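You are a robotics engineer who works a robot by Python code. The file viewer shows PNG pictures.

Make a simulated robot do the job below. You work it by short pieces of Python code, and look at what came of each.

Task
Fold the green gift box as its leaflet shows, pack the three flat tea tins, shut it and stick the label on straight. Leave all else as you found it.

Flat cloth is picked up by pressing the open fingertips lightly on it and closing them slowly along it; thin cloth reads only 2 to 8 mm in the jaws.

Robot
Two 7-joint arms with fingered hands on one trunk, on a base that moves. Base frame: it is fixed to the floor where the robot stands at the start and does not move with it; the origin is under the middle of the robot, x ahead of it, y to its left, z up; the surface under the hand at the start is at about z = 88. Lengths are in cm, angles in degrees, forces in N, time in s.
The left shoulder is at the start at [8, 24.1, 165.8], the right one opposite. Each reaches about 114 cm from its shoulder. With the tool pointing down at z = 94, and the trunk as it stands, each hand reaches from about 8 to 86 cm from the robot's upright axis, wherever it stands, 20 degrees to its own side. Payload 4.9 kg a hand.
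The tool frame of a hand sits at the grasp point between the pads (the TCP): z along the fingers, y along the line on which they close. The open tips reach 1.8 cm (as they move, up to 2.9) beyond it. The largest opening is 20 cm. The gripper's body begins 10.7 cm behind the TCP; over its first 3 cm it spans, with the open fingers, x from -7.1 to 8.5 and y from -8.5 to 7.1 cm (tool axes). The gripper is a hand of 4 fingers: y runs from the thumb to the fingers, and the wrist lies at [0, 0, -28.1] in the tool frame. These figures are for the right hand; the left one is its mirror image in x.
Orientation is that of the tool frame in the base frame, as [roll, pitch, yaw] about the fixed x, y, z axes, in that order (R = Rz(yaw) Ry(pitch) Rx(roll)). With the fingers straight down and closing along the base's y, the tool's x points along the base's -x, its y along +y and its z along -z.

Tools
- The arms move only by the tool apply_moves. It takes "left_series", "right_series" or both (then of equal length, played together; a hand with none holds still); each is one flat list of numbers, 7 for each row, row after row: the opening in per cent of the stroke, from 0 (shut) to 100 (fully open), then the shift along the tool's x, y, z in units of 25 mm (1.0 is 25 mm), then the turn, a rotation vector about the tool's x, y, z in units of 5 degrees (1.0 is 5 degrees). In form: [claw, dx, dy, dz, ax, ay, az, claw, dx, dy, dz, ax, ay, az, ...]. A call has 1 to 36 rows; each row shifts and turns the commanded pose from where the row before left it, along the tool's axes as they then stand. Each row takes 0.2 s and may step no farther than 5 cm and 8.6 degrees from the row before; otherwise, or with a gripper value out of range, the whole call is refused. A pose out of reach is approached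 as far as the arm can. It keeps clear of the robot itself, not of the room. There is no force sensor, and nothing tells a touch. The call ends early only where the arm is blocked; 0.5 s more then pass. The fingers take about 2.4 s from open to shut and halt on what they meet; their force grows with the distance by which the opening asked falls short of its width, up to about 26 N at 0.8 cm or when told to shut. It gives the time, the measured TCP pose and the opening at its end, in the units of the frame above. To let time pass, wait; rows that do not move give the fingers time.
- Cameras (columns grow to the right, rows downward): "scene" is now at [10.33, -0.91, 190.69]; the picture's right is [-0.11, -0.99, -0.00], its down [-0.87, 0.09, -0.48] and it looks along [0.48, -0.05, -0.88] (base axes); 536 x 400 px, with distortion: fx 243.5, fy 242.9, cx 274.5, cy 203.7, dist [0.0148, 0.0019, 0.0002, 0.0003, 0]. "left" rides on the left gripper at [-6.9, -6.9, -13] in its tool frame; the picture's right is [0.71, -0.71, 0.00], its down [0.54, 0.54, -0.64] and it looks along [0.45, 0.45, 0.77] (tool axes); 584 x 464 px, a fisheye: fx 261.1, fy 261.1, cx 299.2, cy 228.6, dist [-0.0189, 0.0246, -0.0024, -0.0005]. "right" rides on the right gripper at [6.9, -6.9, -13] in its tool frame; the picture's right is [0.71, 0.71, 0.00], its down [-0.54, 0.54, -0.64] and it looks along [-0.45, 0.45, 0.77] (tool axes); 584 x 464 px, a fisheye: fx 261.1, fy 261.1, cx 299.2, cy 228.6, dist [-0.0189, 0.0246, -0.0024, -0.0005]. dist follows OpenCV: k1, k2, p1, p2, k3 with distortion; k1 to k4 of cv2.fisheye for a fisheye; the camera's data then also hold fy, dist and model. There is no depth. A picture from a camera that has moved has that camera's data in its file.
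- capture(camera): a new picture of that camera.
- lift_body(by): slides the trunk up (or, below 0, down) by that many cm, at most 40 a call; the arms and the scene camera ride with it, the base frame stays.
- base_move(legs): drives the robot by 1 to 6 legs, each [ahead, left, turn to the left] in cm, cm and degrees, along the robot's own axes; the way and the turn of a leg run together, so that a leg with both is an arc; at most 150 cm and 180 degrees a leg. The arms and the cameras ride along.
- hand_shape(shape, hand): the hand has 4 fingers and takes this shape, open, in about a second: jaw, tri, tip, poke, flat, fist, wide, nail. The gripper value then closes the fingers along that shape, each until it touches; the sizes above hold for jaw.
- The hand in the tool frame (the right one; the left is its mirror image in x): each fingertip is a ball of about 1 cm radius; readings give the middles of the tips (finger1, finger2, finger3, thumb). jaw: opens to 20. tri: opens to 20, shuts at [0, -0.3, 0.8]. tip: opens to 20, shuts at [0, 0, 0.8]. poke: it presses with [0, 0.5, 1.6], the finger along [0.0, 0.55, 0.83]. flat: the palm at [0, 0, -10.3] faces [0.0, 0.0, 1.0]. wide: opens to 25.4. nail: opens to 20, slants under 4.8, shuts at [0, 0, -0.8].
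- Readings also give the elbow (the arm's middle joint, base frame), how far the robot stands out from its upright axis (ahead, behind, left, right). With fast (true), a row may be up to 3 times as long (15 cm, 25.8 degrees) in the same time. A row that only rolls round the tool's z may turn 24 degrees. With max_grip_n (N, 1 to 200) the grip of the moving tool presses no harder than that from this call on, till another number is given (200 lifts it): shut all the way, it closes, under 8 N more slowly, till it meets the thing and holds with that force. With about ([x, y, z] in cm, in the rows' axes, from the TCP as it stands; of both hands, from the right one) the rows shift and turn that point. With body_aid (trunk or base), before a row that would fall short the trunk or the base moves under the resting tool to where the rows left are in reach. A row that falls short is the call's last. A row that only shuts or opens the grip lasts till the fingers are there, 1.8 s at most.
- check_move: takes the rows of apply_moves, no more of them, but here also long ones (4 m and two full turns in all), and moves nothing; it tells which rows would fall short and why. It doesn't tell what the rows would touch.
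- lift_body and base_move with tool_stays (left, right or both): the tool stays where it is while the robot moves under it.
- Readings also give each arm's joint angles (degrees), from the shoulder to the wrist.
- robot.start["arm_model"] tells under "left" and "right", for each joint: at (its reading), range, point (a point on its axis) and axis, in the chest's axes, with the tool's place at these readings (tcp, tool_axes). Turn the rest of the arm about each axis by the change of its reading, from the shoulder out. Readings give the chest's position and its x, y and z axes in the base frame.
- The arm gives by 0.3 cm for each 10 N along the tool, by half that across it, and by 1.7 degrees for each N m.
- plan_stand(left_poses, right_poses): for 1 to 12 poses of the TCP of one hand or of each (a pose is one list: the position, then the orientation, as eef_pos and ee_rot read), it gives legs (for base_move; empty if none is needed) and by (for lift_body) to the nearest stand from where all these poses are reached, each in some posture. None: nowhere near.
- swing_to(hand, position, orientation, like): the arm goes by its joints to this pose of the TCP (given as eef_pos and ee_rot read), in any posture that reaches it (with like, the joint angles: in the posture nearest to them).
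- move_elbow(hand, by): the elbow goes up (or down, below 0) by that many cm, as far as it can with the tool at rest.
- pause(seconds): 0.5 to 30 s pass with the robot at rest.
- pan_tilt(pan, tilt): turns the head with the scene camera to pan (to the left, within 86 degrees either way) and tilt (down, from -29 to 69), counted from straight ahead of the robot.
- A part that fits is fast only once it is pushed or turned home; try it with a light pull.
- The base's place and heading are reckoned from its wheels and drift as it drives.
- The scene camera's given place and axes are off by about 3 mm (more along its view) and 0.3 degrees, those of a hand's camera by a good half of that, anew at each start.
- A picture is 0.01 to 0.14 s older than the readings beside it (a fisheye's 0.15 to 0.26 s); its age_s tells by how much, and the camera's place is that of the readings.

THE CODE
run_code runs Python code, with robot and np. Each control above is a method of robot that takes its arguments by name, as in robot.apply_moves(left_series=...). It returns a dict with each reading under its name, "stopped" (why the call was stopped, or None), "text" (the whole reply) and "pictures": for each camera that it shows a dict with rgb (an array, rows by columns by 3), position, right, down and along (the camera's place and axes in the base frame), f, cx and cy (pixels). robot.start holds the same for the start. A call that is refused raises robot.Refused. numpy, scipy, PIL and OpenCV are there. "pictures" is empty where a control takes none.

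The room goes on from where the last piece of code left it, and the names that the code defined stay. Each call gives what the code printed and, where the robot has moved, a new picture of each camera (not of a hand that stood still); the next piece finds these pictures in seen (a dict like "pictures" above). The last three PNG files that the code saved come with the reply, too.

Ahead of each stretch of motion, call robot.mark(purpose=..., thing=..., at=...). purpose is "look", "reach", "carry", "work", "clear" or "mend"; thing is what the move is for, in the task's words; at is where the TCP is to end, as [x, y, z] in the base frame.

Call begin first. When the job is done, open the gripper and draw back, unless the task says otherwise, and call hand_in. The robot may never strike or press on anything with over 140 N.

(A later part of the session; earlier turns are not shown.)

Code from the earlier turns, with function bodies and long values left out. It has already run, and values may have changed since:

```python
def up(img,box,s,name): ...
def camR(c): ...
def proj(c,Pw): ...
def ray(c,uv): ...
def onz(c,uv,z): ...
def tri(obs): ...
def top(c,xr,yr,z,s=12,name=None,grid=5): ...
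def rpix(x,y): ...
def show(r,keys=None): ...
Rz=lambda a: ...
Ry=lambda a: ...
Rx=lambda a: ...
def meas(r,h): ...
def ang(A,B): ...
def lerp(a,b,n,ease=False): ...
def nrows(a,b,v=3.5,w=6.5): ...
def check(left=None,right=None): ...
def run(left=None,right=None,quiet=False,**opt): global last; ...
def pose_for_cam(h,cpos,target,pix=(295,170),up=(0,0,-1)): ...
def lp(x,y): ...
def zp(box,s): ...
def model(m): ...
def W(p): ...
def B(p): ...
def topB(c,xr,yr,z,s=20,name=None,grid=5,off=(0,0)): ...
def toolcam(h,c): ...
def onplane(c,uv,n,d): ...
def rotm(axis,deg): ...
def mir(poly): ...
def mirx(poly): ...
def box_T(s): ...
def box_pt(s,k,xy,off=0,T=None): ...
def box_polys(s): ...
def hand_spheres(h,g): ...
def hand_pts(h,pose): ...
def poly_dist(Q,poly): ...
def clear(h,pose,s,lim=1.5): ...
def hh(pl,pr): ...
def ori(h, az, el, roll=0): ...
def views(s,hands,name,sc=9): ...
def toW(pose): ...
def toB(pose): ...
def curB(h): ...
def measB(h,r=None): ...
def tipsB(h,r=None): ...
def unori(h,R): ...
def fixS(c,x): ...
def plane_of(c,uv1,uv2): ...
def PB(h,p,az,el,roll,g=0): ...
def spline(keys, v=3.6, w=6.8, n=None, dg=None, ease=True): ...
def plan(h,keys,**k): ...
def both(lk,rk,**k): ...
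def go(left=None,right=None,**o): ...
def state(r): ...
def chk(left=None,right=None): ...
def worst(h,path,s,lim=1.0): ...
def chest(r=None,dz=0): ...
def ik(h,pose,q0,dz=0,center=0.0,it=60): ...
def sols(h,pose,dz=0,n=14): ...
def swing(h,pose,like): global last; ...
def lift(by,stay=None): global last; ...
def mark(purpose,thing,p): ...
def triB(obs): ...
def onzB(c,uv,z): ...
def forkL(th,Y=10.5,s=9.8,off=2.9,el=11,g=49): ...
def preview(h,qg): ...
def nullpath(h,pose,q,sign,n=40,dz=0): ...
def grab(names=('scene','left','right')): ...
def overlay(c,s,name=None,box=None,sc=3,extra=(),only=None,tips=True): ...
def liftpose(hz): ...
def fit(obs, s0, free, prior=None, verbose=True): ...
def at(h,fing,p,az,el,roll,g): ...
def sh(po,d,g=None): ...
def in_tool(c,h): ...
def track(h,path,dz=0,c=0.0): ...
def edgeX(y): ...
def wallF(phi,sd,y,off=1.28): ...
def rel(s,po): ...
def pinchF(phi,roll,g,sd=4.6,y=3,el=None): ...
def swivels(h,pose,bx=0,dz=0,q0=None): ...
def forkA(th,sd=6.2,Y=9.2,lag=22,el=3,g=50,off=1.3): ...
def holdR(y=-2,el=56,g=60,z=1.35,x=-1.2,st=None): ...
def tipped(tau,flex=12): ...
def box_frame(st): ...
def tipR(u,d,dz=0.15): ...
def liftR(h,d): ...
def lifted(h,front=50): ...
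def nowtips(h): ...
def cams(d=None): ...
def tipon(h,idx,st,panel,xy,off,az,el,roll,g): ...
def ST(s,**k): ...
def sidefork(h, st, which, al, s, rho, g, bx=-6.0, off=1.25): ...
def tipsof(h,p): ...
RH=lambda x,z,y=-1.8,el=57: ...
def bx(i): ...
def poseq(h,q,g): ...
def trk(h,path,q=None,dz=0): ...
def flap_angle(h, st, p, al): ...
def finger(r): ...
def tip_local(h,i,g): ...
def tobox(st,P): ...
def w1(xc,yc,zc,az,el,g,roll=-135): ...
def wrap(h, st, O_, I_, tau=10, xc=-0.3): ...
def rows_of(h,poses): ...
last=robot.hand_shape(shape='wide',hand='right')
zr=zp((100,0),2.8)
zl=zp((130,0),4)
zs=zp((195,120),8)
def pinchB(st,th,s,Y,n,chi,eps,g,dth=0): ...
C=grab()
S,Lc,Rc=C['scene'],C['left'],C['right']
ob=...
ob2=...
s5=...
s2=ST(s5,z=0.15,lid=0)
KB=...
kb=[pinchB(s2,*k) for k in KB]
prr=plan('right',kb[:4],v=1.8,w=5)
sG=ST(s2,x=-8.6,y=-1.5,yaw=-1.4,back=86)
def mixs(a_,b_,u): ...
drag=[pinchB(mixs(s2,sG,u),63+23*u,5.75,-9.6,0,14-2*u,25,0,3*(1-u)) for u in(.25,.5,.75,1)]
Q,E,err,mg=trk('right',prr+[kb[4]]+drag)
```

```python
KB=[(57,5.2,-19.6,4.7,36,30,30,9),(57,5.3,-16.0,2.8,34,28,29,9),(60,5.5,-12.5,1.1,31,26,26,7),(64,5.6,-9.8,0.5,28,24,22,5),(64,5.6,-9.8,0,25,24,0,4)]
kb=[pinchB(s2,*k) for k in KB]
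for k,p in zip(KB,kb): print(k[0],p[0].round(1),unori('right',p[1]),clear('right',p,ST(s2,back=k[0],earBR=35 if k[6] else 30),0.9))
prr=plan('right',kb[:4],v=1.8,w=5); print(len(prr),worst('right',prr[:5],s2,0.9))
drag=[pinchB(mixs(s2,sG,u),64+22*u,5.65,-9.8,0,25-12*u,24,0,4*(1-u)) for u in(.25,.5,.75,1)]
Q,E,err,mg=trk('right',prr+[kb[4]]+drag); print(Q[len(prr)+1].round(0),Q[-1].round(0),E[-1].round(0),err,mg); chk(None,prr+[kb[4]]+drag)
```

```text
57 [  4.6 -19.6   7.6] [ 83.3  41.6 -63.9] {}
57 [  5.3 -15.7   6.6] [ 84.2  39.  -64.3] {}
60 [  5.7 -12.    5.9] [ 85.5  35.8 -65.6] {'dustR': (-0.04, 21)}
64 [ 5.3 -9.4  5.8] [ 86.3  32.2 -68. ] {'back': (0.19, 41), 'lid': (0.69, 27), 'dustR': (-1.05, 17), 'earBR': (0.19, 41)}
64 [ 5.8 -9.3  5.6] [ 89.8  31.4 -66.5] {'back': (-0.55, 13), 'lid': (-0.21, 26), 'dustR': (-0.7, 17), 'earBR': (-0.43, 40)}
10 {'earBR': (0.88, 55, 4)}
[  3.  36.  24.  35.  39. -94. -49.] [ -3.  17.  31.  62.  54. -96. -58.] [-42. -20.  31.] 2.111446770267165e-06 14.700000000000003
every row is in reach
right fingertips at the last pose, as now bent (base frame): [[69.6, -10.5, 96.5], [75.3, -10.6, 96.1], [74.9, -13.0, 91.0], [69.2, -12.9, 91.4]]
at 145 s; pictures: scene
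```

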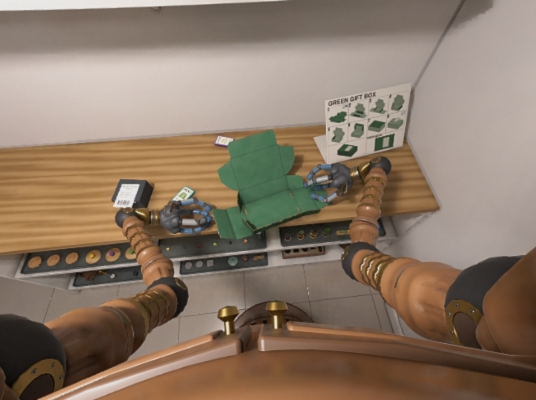

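```python
mark('reach','green gift box: back wall',kb[4][0])
r=go(right=prr+[sh(kb[3],(0,0,0),10),[kb[4][0],kb[4][1],0],kb[4],kb[4]])
C=grab(); print(last['right_fingertips'])
st=ST(s2,back=64,earBR=30)
overlay(C['right'],st,'/tmp/a.png',(100,0,540,380),2.8)
overlay(C['scene'],st,'/tmp/c.png',(195,120,345,245),8)
```

```text
t 148.2 stopped None chest z 160.86
left [-7.63 27.15  4.52] [-82.6  24.6   3.8] gap 4.23 err [ 0.08  0.18 -0.06] 0.2 elbow [-44.  31.  30.] q [-4.3, 13.6, 42.9, 66.2, 48.8, -107.6, 16.3]
right [ 5.63 -9.42  5.69] [ 90.1  31.1 -66. ] gap 3.44 err [-0.16 -0.14  0.08] 0.6 elbow [-31. -22.  38.] q [2.4, 34.2, 23.9, 38.1, 40.5, -95.1, -47.6]
[[1.15, -0.17, -0.06], [-0.08, 1.25, 0.07], [-1.01, 0.01, -0.12], [0.02, -1.47, 0.1]]
at 148 s; pictures: scene, right, a.png, c.png
```

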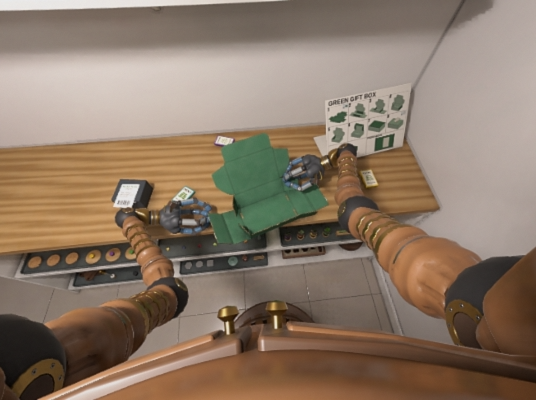

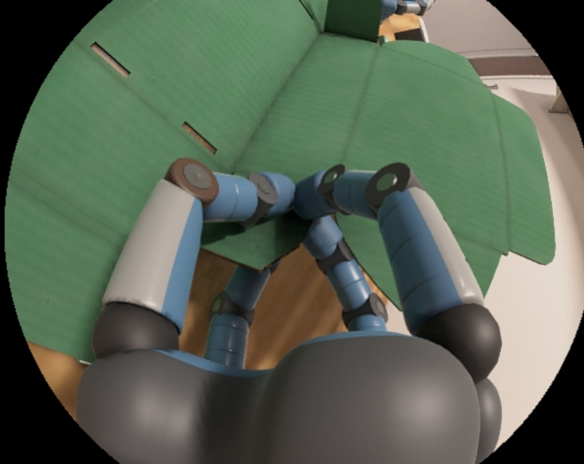

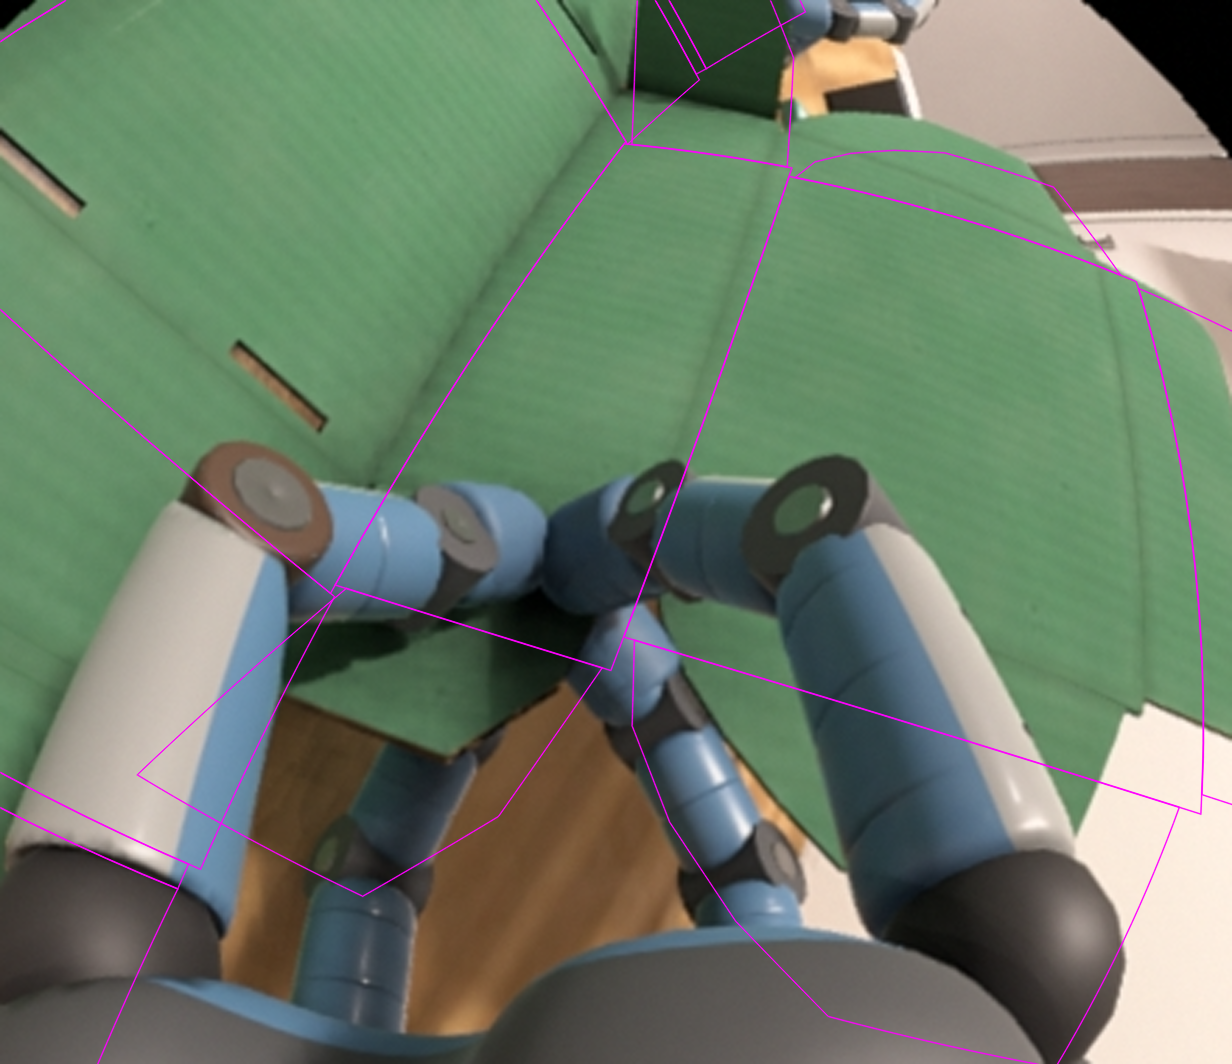

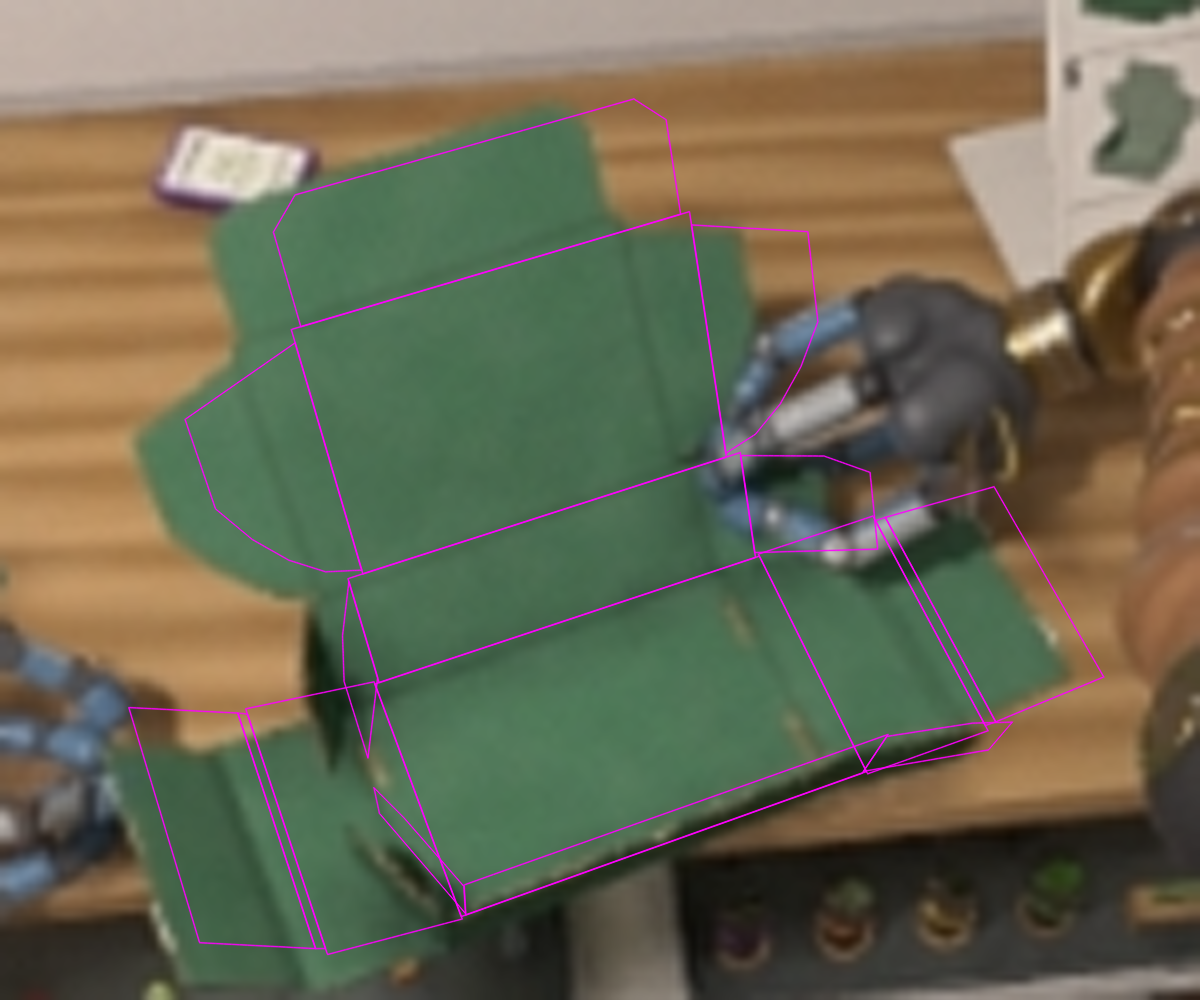

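```python
S,Lc,Rc=C['scene'],C['left'],C['right']
up(Lc['rgb'],(130,0,584,260),2.8,'/tmp/b.png')
ob=[(Rc,zr(82,210),'base',(-2.45,-11.35)),(Rc,zr(235,346),'base',(2.45,-11.35)),(Rc,zr(323,425),'base',(5.65,-11.35)),(Rc,zr(452,756),'earBR',(13.2,-18.9)),(Rc,zr(620,92),'base',(7.7,11.75)),(Rc,zr(1140,712),'lid',(29.85,-10.8)),(Rc,zr(778,120),'back',(14.7,11.65)),
(S,zs(102,745),'inL',(7.03,27.05)),(S,zs(181,985),'inL',(-7.03,27.05)),(S,zs(741,230),'dustR',(26.8,-17.2)),(S,zs(132,440),'dustL',(26.8,17.2)),(S,zs(372,752),'base',(5.65,11.35)),(S,zs(388,792),'base',(2.45,11.35)),(S,zs(729,598),'base',(5.65,-11.35)),(S,zs(749,640),'base',(2.45,-11.35)),(S,zs(788,714),'base',(-2.45,-11.35)),(S,zs(310,995),'sideL',(-7.75,19.35)),(S,zs(660,834),'front',(-14.2,0)),(S,zs(1073,676),'inR',(-7.03,-27.05)),(S,zs(625,225),'lid',(29.85,-10.8))]
s5=fit(ob,ST(s2,back=64,x=-8,y=0.5,yaw=16),['x','y','yaw','z','back','lid','front','earBR','dustR','rimL'],prior={'lid':4,'z':0.3})
overlay(Rc,s5,'/tmp/a.png',(100,0,540,380),2.8)
T_=box_T(s5); tp=tipsB('right')
print('tips in back-wall frame (x=7.6+s,y,normal)',((tp-T_['back'][1])@T_['back'][0]).round(2))
print('tips in ear frame',((tp-T_['earBR'][1])@T_['earBR'][0]).round(2))
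print(clear('left',measB('left'),s5,1))
```

```text
{'x': -8.0, 'y': 0.6, 'yaw': 16.8, 'z': 0.1, 'front': 82.6, 'earFL': 69.5, 'earFR': -9.9, 'back': 57.4, 'lid': -1.4, 'earBL': 72.6, 'earBR': 28.8, 'sideL': 13.1, 'rimL': 39.8, 'inL': 0.0, 'dustR': 2.2}
[[-0.3, 0.2], [-0.7, 0.0], [0.6, 1.0], [-0.1, -0.0], [1.6, -1.0], [0.3, 0.5], [0.4, 0.5], [0.0, 0.6], [0.8, 0.3], [-0.6, 1.3], [-0.8, 1.5], [-1.7, -0.2], [-1.2, 0.7], [-0.6, 1.2], [-0.1, 1.4], [-0.2, 0.8], [-1.0, 1.2], [-1.4, 0.4], [-0.5, 1.1], [-1.3, -0.3]]
tips in back-wall frame (x=7.6+s,y,normal) [[ 14.16 -12.9    1.6 ]
 [ 14.51 -13.62  -0.1 ]
 [ 13.1  -14.19   0.21]
 [ 12.47 -13.29   1.66]]
tips in ear frame [[ 14.16 -13.52   0.8 ]
 [ 14.51 -13.33  -1.04]
 [ 13.1  -13.98  -1.04]
 [ 12.47 -13.89   0.66]]
{'inL': (0.39, 55), 'table': (0.78, 9)}
at 148 s; pictures: b.png, a.png
```

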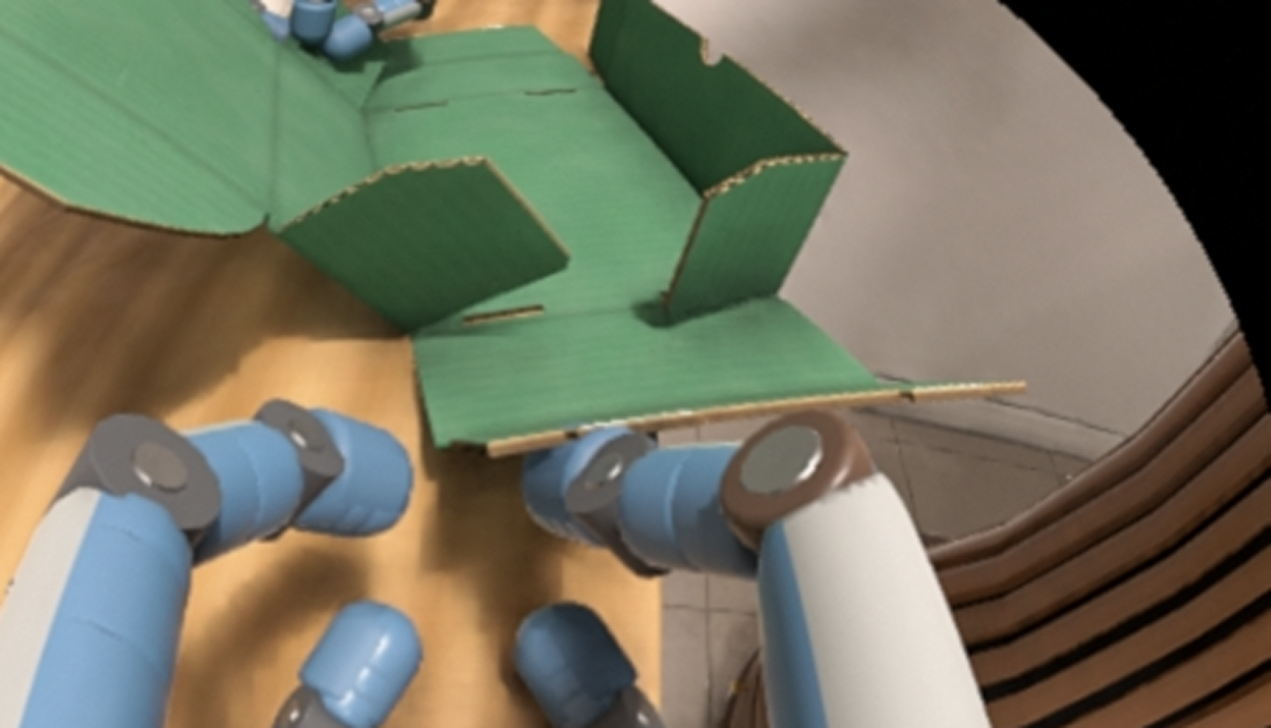

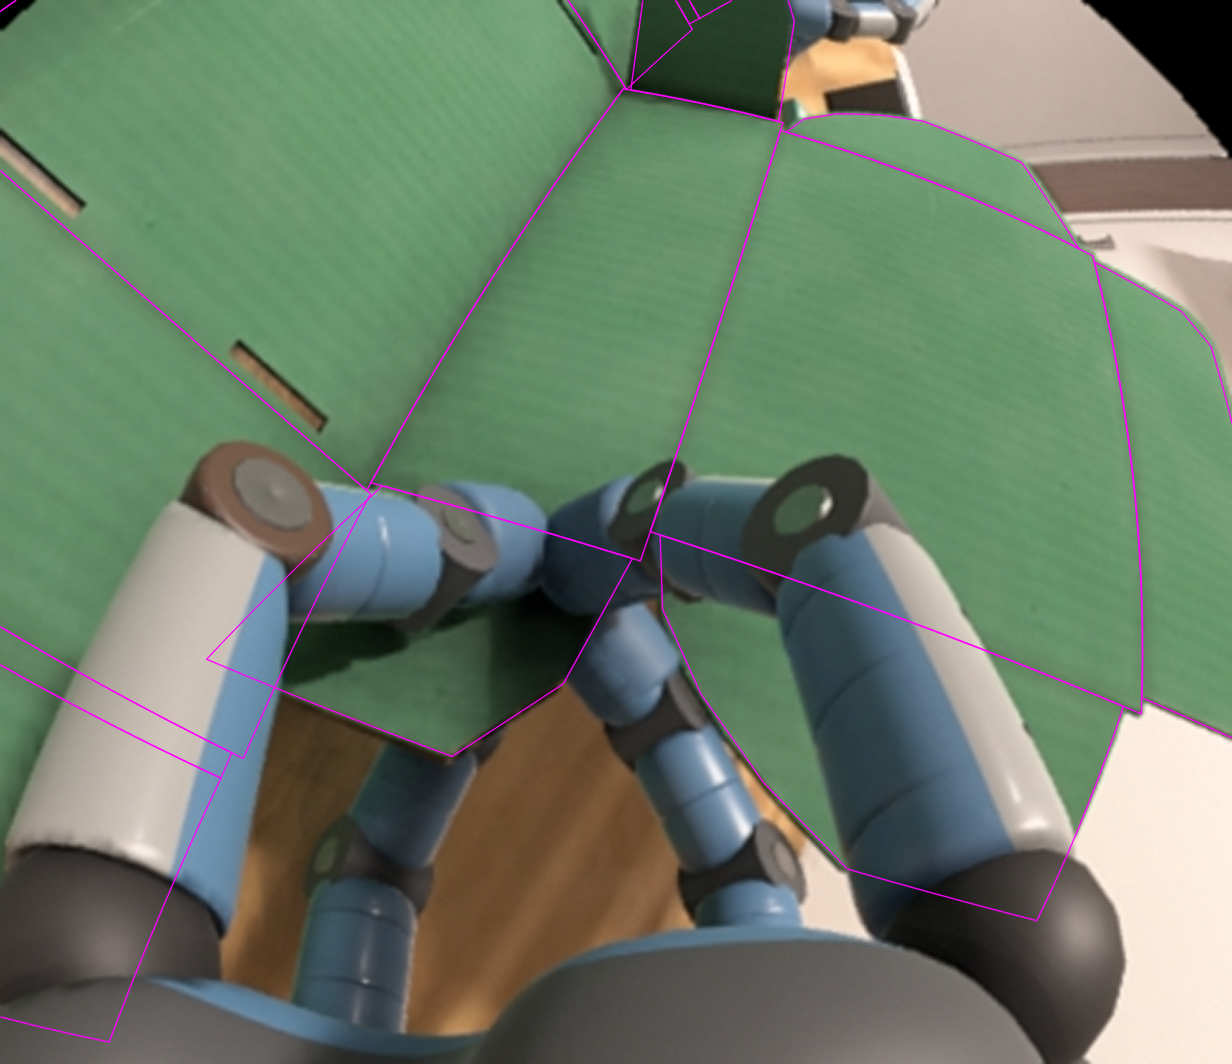

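```python
s2=ST(s5,z=0.1,lid=0,dustR=0,rimL=34,front=80)
def attach(pose,st,panel):
    R,t=box_T(st)[panel]; return [R.T@(pose[0]-t),R.T@pose[1],pose[2]]
def carried(relp,st,panel):
    R,t=box_T(st)[panel]; return [R@relp[0]+t,R@relp[1],relp[2]]
relE=attach(curB('right'),s2,'earBR')
sG=ST(s2,x=-8.6,y=-4.5,yaw=-1.4,back=86,earBR=40)
us=(.2,.4,.6,.8,1)
drag=[carried(relE,mixs(s2,sG,u),'earBR') for u in us]
for u,p in zip(us,drag): print(p[0].round(1),unori('right',p[1]),clear('right',p,mixs(s2,sG,u),0.5))
prr=plan('right',drag,v=1.3,w=4); Q,E,err,mg=trk('right',prr); print(len(prr),Q[-1].round(0),err,mg); chk(None,prr)
```

```text
[  4.4 -11.3   5.9] [ 80.8  30.6 -73.3] {'back': (-0.11, 13), 'dustR': (0.0, 23), 'earBR': (-0.87, 55)}
[  2.9 -13.1   6.1] [ 71.9  29.  -79.7] {'back': (-0.11, 13), 'dustR': (-0.0, 23), 'earBR': (-0.87, 55)}
[  1.4 -14.9   6.2] [ 63.3  26.7 -85.7] {'back': (-0.11, 13), 'dustR': (0.0, 23), 'earBR': (-0.87, 55)}
[ -0.2 -16.5   6.3] [ 55.1  23.9 -91.2] {'back': (-0.11, 13), 'dustR': (0.02, 23), 'earBR': (-0.87, 55)}
[ -1.8 -18.    6.3] [ 47.4  20.5 -96.2] {'back': (-0.11, 13), 'dustR': (0.05, 23), 'earBR': (-0.87, 55)}
12 [ -9.  -1.  33.  79.  73. -70. -56.] 2.513061127433175e-06 19.900000000000006
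every row is in reach
right fingertips at the last pose, as now bent (base frame): [[72.1, -17.7, 94.9], [73.7, -18.4, 95.1], [73.3, -18.9, 93.7], [71.8, -18.0, 93.1]]
at 148 s; pictures: scene
```

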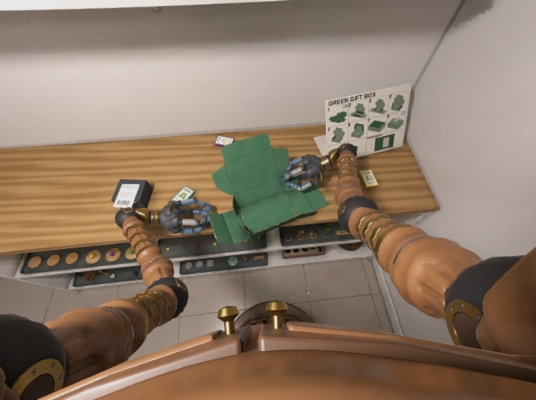

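```python
mark('mend','green gift box: tow back square, back wall upright',drag[-1][0])
r=go(right=prr)
C=grab(); S,Lc,Rc=C['scene'],C['left'],C['right']; print(last['right_fingertips'])
overlay(Rc,sG,'/tmp/a.png',(100,0,540,380),2.8)
overlay(Lc,sG,'/tmp/b.png',(130,0,450,190),4)
overlay(S,sG,'/tmp/c.png',(205,120,355,245),8)
```

```text
t 151.0 stopped None chest z 160.63
left [-7.61 27.12  4.51] [-82.6  24.6   3.8] gap 4.23 err [ 0.11  0.15 -0.07] 0.2 elbow [-44.  31.  30.] q [-4.2, 13.8, 42.9, 65.8, 48.6, -107.5, 16.3]
right [ -1.94 -18.05   6.23] [ 47.5  20.6 -95.9] gap 3.31 err [-0.13 -0.1  -0.08] 0.3 elbow [-56. -21.  28.] q [-11.8, -1.5, 35.1, 80.7, 72.7, -69.8, -54.8]
[[1.15, -0.17, -0.06], [-0.08, 1.25, 0.07], [-0.99, 0.1, -0.09], [-0.05, -1.47, 0.2]]
at 151 s; pictures: scene, right, a.png, b.png, c.png
```

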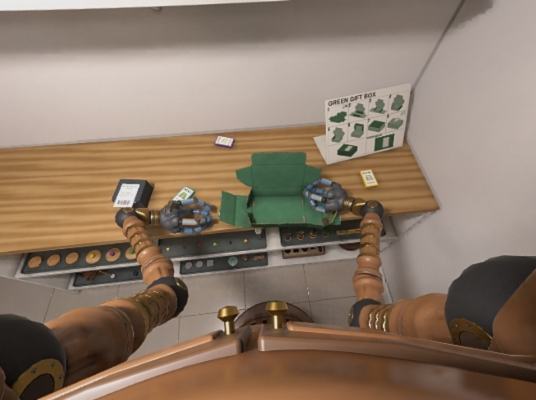

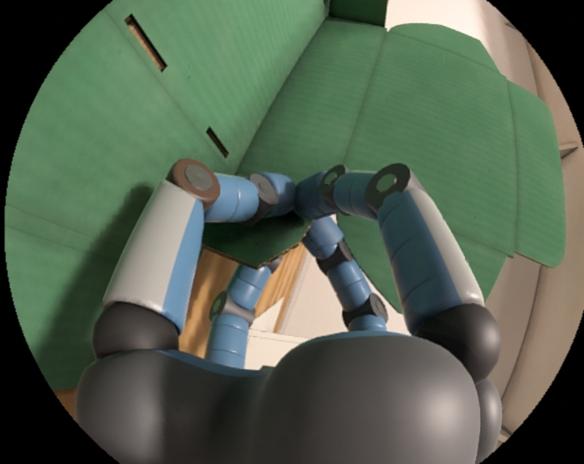

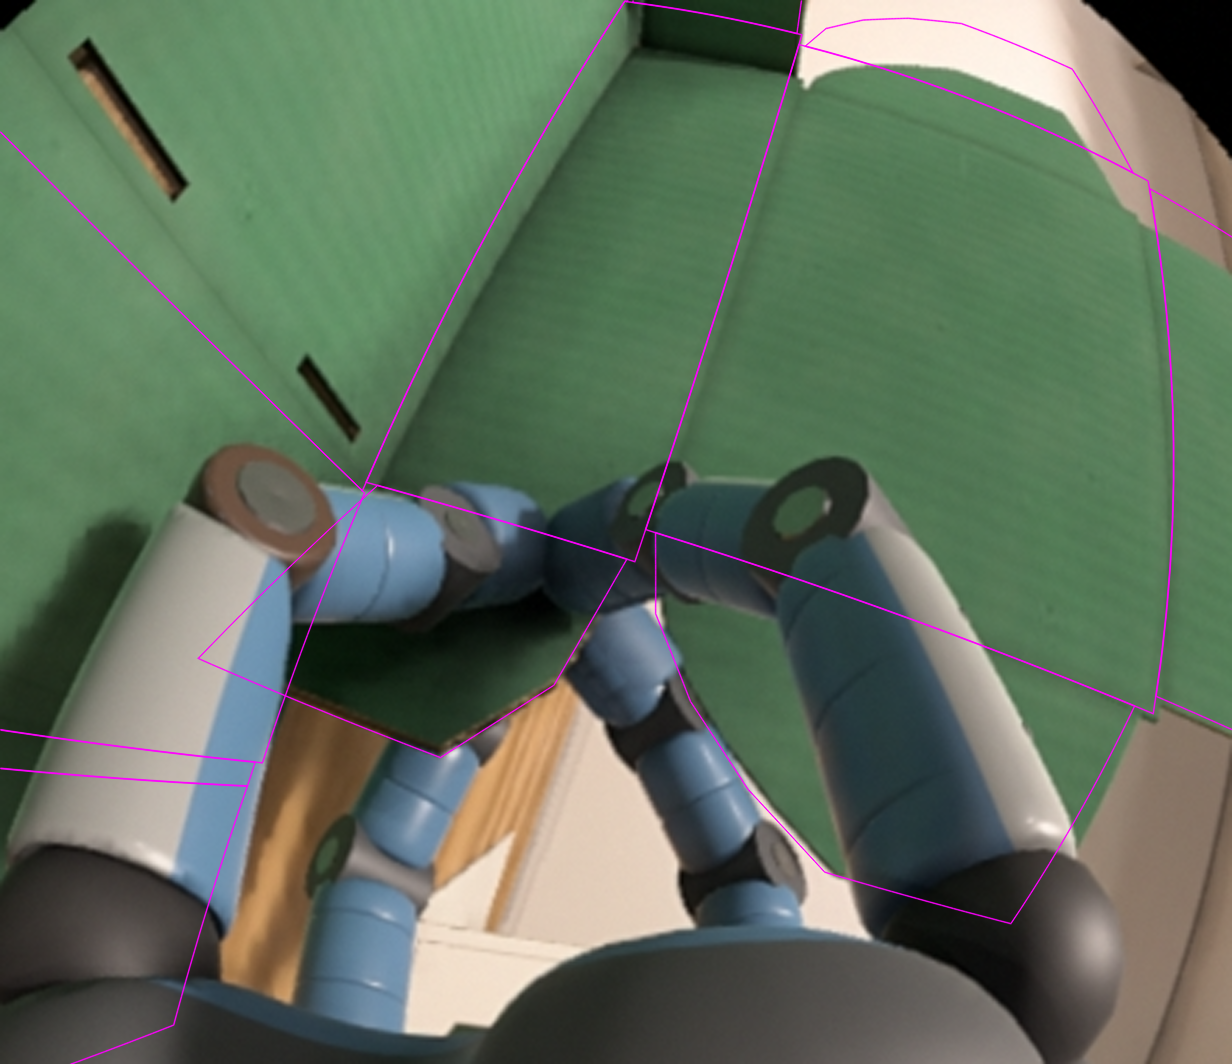

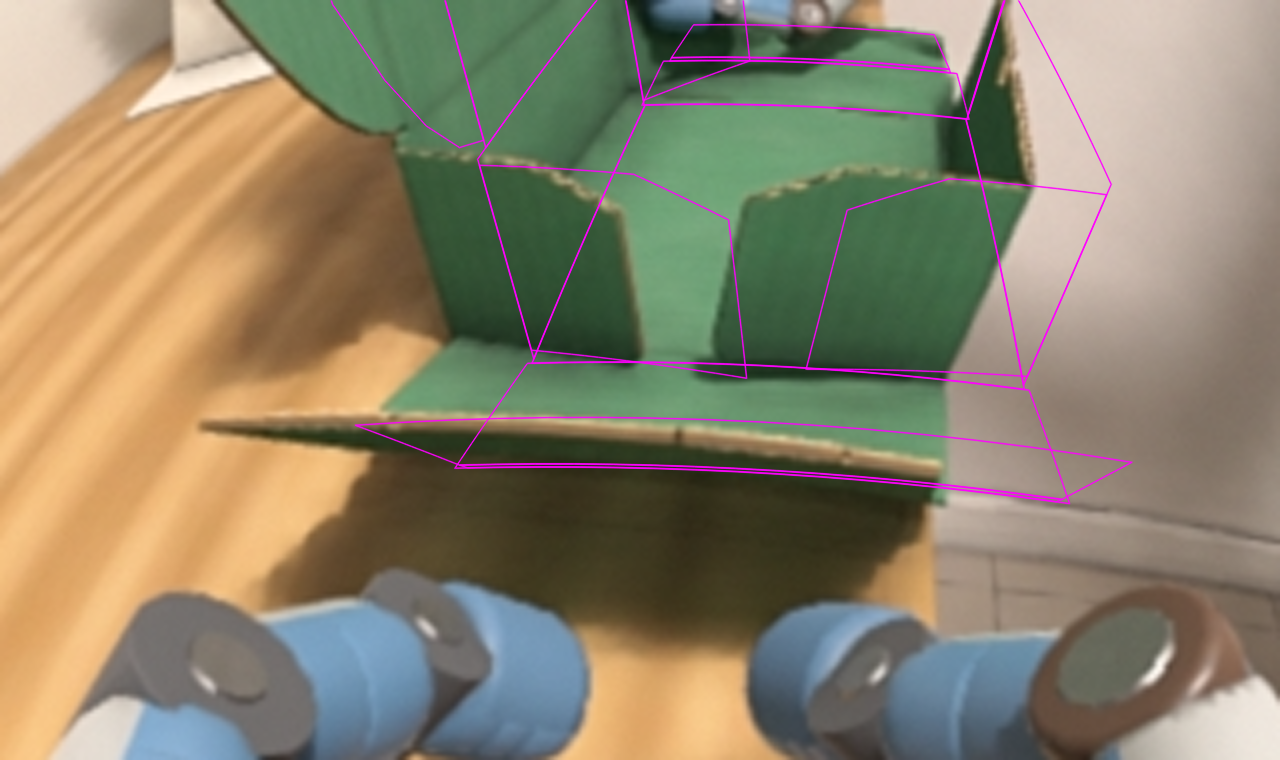

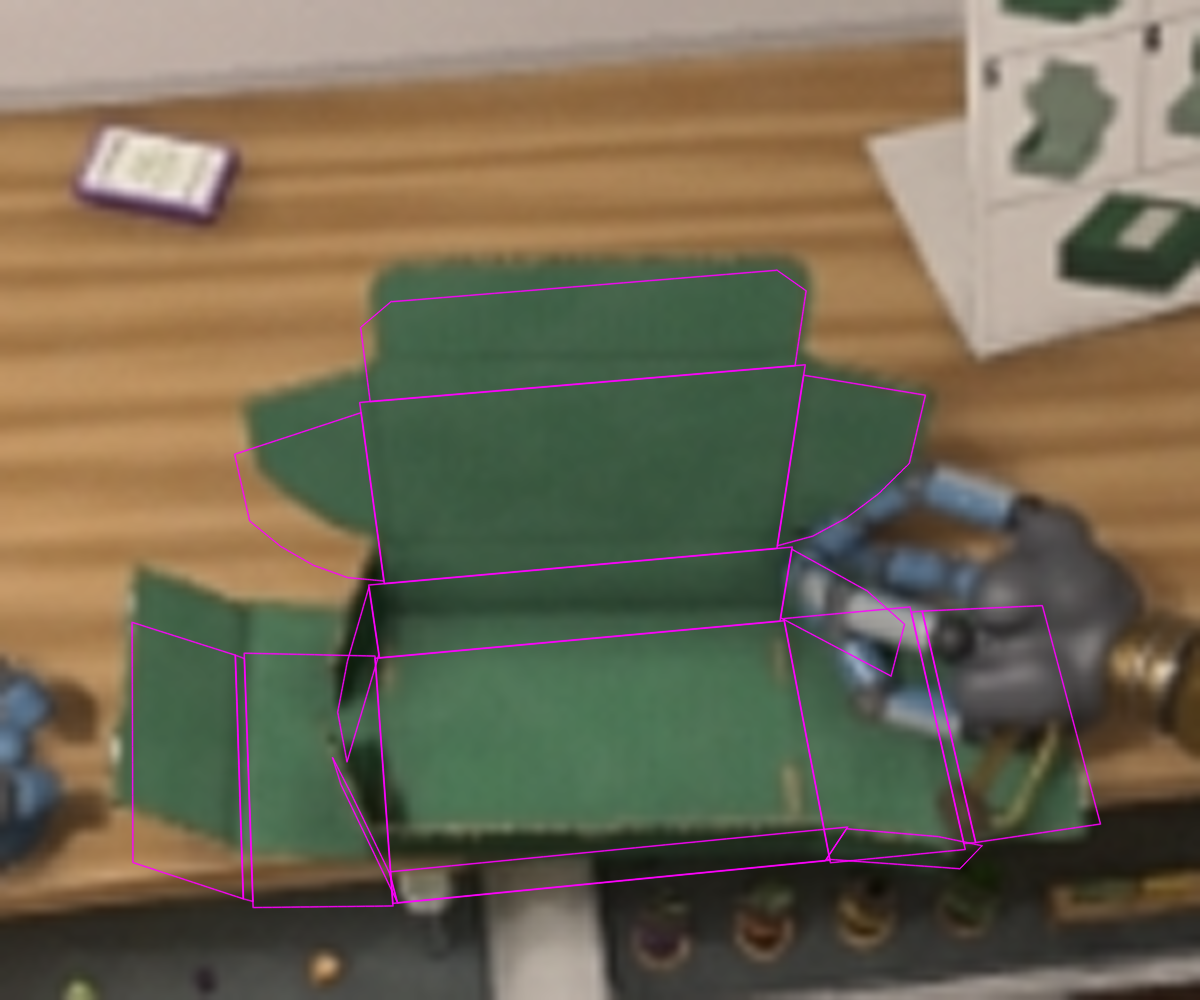

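```python
zs=zp((205,120),8)
ob=[(Rc,zr(78,48),'base',(-5.65,-11.35)),(Rc,zr(181,193),'base',(-2.45,-11.35)),(Rc,zr(302,362),'base',(2.45,-11.35)),(Rc,zr(356,437),'base',(5.65,-11.35)),(Rc,zr(441,754),'earBR',(13.2,-18.9)),(Rc,zr(635,48),'base',(7.7,11.75)),(Rc,zr(1156,718),'lid',(29.85,-10.8)),(Rc,zr(797,76),'back',(14.7,11.65)),
(Lc,zl(400,131),'back',(14.9,10.8)),(Lc,zl(1033,185),'front',(-15,11.65)),(Lc,zl(640,362),'earBL',(7.95,18.9)),(Lc,zl(713,356),'earFL',(-7.95,18.9)),(Lc,zl(746,200),'earFL',(-13.2,18.9)),(Lc,zl(622,212),'earBL',(13.2,18.9)),(Lc,zl(452,338),'sideL',(7.75,11.9)),(Lc,zl(948,375),'sideL',(-7.75,11.9)),(Lc,zl(200,426),'inL',(7.03,27.05)),(Lc,zl(942,467),'inL',(-7.03,27.05)),(Lc,zl(947,503),'sideL',(-7.75,19.35)),
(S,zs(137,565),'inL',(7.03,27.05)),(S,zs(112,801),'inL',(-7.03,27.05)),(S,zs(935,393),'dustR',(26.8,-17.2)),(S,zs(243,402),'dustL',(26.8,17.2)),(S,zs(778,640),'base',(5.65,-11.35)),(S,zs(783,682),'base',(2.45,-11.35)),(S,zs(790,768),'base',(-2.45,-11.35)),(S,zs(796,812),'base',(-5.65,-11.35)),(S,zs(1085,838),'inR',(-7.03,-27.05)),(S,zs(597,830),'front',(-14.2,0))]
s5=fit(ob,ST(sG,yaw=-6,x=-7),['x','y','yaw','z','roll','back','lid','front','earBR','earFL','earBL','sideL','rimL'],prior={'lid':4,'z':0.3,'roll':1})
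overlay(Lc,s5,'/tmp/b.png',(130,0,450,190),4)
print('ear tops',box_pt(s5,'earFL',(-14.4,16.4)),box_pt(s5,'earBL',(14.4,16.4)),box_pt(s5,'base',(0,11.9)))
```

```text
{'x': -7.2, 'y': -3.9, 'yaw': -6.3, 'z': 0.3, 'front': 78.3, 'earFL': 69.7, 'earFR': -9.9, 'back': 85.8, 'lid': 2.5, 'earBL': 72.8, 'earBR': 36.7, 'sideL': 13.3, 'rimL': 32.0, 'inL': 0.0, 'dustR': 0.0, 'roll': 0.7}
[[0.7, -0.5], [0.2, 1.4], [-1.6, 0.6], [-1.6, 1.1], [1.1, 0.1], [0.8, -0.1], [-0.1, 2.5], [1.3, 2.5], [1.8, 2.8], [1.0, -1.2], [3.2, 3.0], [-0.9, 1.1], [-0.2, -0.7], [0.2, 0.3], [0.3, 4.6], [1.2, 4.9], [-1.6, 0.4], [-0.4, -0.6], [1.3, 0.9], [-0.9, -0.2], [-0.7, -0.4], [-0.3, 1.3], [-0.5, 0.9], [-0.3, 0.4], [-0.4, 1.3], [-0.4, 0.2], [-0.6, 1.2], [-0.7, 0.4], [-0.9, 0.2]]
ear tops [-10.3077314    9.73357716   8.09755213] [-2.18906663  8.59748384  7.64505336] [-5.85681097  7.92748616  0.51746124]
at 151 s; pictures: b.png
```

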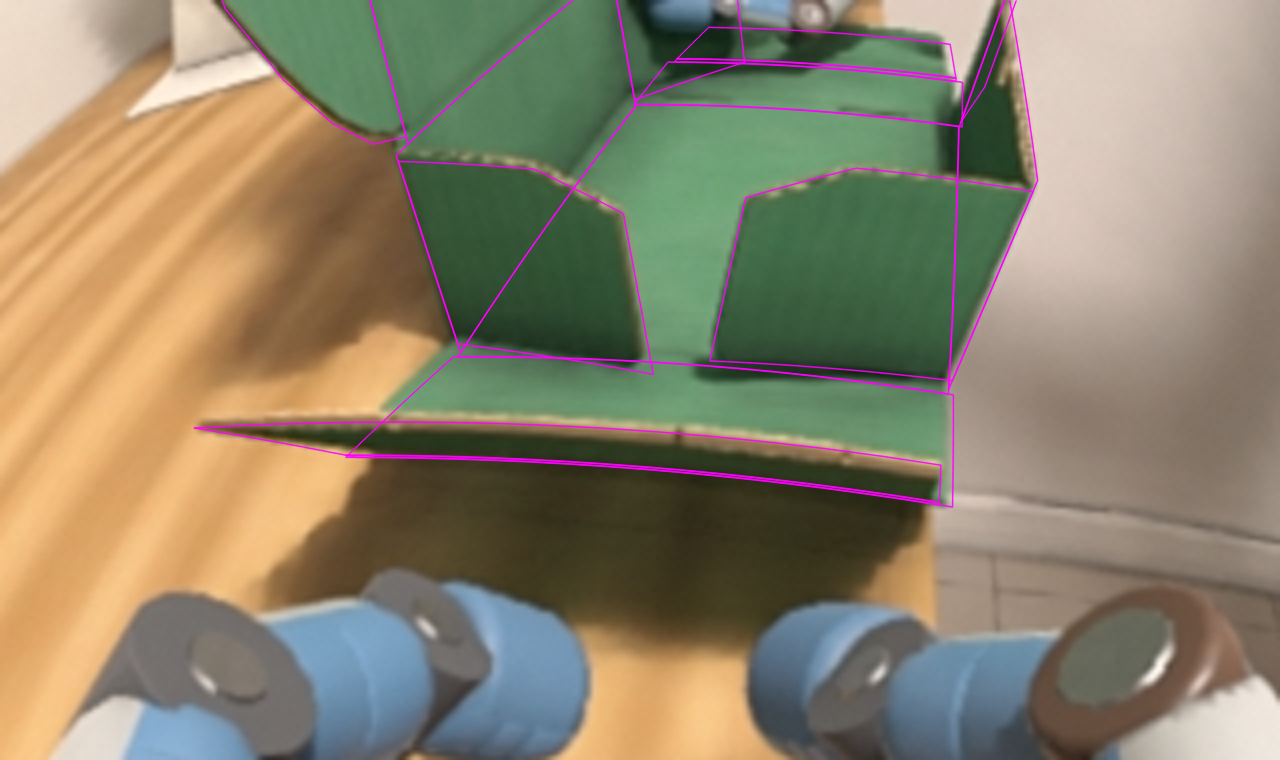

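```python
s2=ST(s5,z=0.12,roll=0,lid=0)
WK=[((26.5,2.4),(24.7,6.3),13,34),((20.3,3.1),(18.1,7.9),38,55),((15.8,4.2),(13.1,10.0),64,56),((13.3,5.0),(9.1,11.8),90,49),((13.2,5.0),(7.0,10.8),90,71),((13.2,4.8),(5.9,8.8),90,92),((13.2,4.4),(5.7,6.1),90,118),((13.2,3.6),(6.6,3.9),90,141),((13.2,2.8),(8.4,2.6),90,163),((13.1,2.6),(10.05,2.5),90,180)]
taus=[11,9,6,4,3,4,6,8,8,8]
wk=[wrap('left',s2,o,i,t_) for (o,i,_,_),t_ in zip(WK,taus)]
pRw=measB('right')
for (o,i,al,ph),p in zip(WK,wk):
    r1_=min(ph,ph*0.5+30) if ph<150 else 100
    st=ST(s2,sideL=al,rimL=r1_,inL=ph-r1_,earFL=max(68,al),earBL=max(72,al))
    print(al,ph,p[0].round(1),round(p[2]),clear('left',p,st,0.7),hh(p,pRw))
pl=plan('left',wk[:6],v=1.8,w=5,dg=4); Q,E,err,mg=trk('left',pl+spline(wk[5:])); print(len(pl),Q[len(pl)].round(0),Q[-1].round(0),err,mg)
t_=check([toW(p) for p in pl+wk[6:]],None); print(t_[:200])
```

```text
13 34 [-4.7 22.3  4.7] 20 {'inL': (-0.34, 54)} 34.5
38 55 [-5.4 15.9  5.8] 27 {'inL': (-0.97, 55)} 27.9
64 56 [-5.9 11.2  7.4] 35 {'earFL': (0.68, 13), 'sideL': (0.46, 13), 'inL': (-0.98, 41)} 22.9
90 49 [-6.2  7.9  8.8] 47 {'earFL': (0.33, 13), 'sideL': (0.08, 13), 'inL': (-0.05, 55)} 19.1
90 71 [-6.3  6.7  8.5] 50 {'earBL': (0.62, 27), 'earFL': (0.32, 13), 'sideL': (0.07, 13), 'inL': (0.04, 55)} 16.8
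90 92 [-6.4  6.   7.5] 49 {'earBL': (0.61, 27), 'earFL': (0.33, 13), 'sideL': (0.08, 13), 'inL': (-0.15, 55)} 15.4
90 118 [-6.5  5.7  6. ] 44 {'earBL': (0.56, 27), 'earFL': (0.38, 13), 'sideL': (0.13, 13), 'inL': (-0.16, 55)} 14.3
90 141 [-6.5  6.   4.5] 37 {'earBL': (0.49, 27), 'earFL': (0.45, 13), 'sideL': (0.2, 13), 'inL': (-0.02, 55)} 13.0
90 163 [-6.4  6.8  3.5] 24 {'earBL': (0.46, 27), 'earFL': (0.48, 13), 'sideL': (0.21, 27), 'inL': (0.1, 55)} 12.0
90 180 [-6.3  7.6  3.3] 12 {'earBL': (0.36, 27), 'earFL': (0.38, 13), 'sideL': (0.11, 27), 'inL': (0.12, 55)} 12.8
21 [-33.   9.  26.  92.  25. -94.  50.] [-39.   9.  18.  89.  -7. -91.  61.] 1.5921620728047826e-07 7.5
every row is in reach
left fingertips at the last pose, as now bent (base frame): [[65.1, 4.0, 90.6], [64.6, 8.3, 90.7], [60.3, 7.8, 90.1], [60.9, 3.5, 90.0]]
at 151 s; pictures: scene
```

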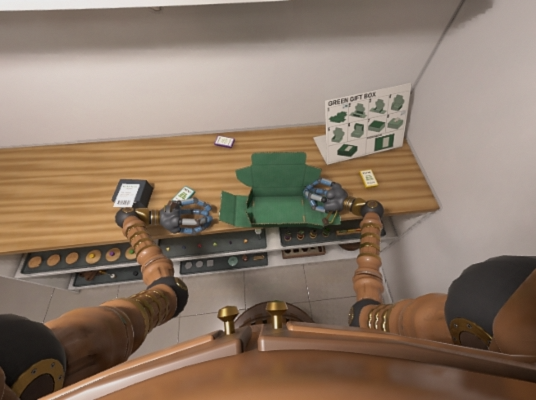

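```python
pl=plan('left',wk[:5],v=1.8,w=5,dg=4)
holdRz=sh(curB('right'),(0,0,-0.35))
mark('work','green gift box: left side wall up, inner wall over',wk[4][0])
r=go(left=pl,right=plan('right',[holdRz],n=2))
C=grab(); S,Lc,Rc=C['scene'],C['left'],C['right']; print(tobox(s2,tipsB('left')).round(1))
st=ST(s2,sideL=90,rimL=65,inL=6,earFL=90,earBL=90)
overlay(Rc,st,'/tmp/a.png',(200,0,440,120),5)
overlay(Lc,st,'/tmp/b.png',(100,0,500,340),3)
overlay(S,st,'/tmp/c.png',(205,140,355,245),8)
```

```text
t 154.8 stopped None chest z 160.81
left [-6.39  6.6   8.39] [-91.9  46.9   3.2] gap 10.04 err [-0.06 -0.12 -0.09] 0.1 elbow [-47.  26.  29.] q [-27.5, 9.1, 28.9, 87.6, 39.0, -95.5, 43.8]
right [ -1.77 -18.21   5.99] [ 47.6  20.3 -96. ] gap 3.31 err [ 0.04 -0.25  0.03] 0.3 elbow [-56. -21.  28.] q [-11.7, -1.4, 35.2, 79.9, 73.2, -69.7, -55.9]
[[ 3.9  7.1 10.8]
 [ 3.9 13.2  5.1]
 [-4.6 12.9  4.7]
 [-4.6  6.8 10.6]]
at 155 s; pictures: scene, left, a.png, b.png, c.png
```

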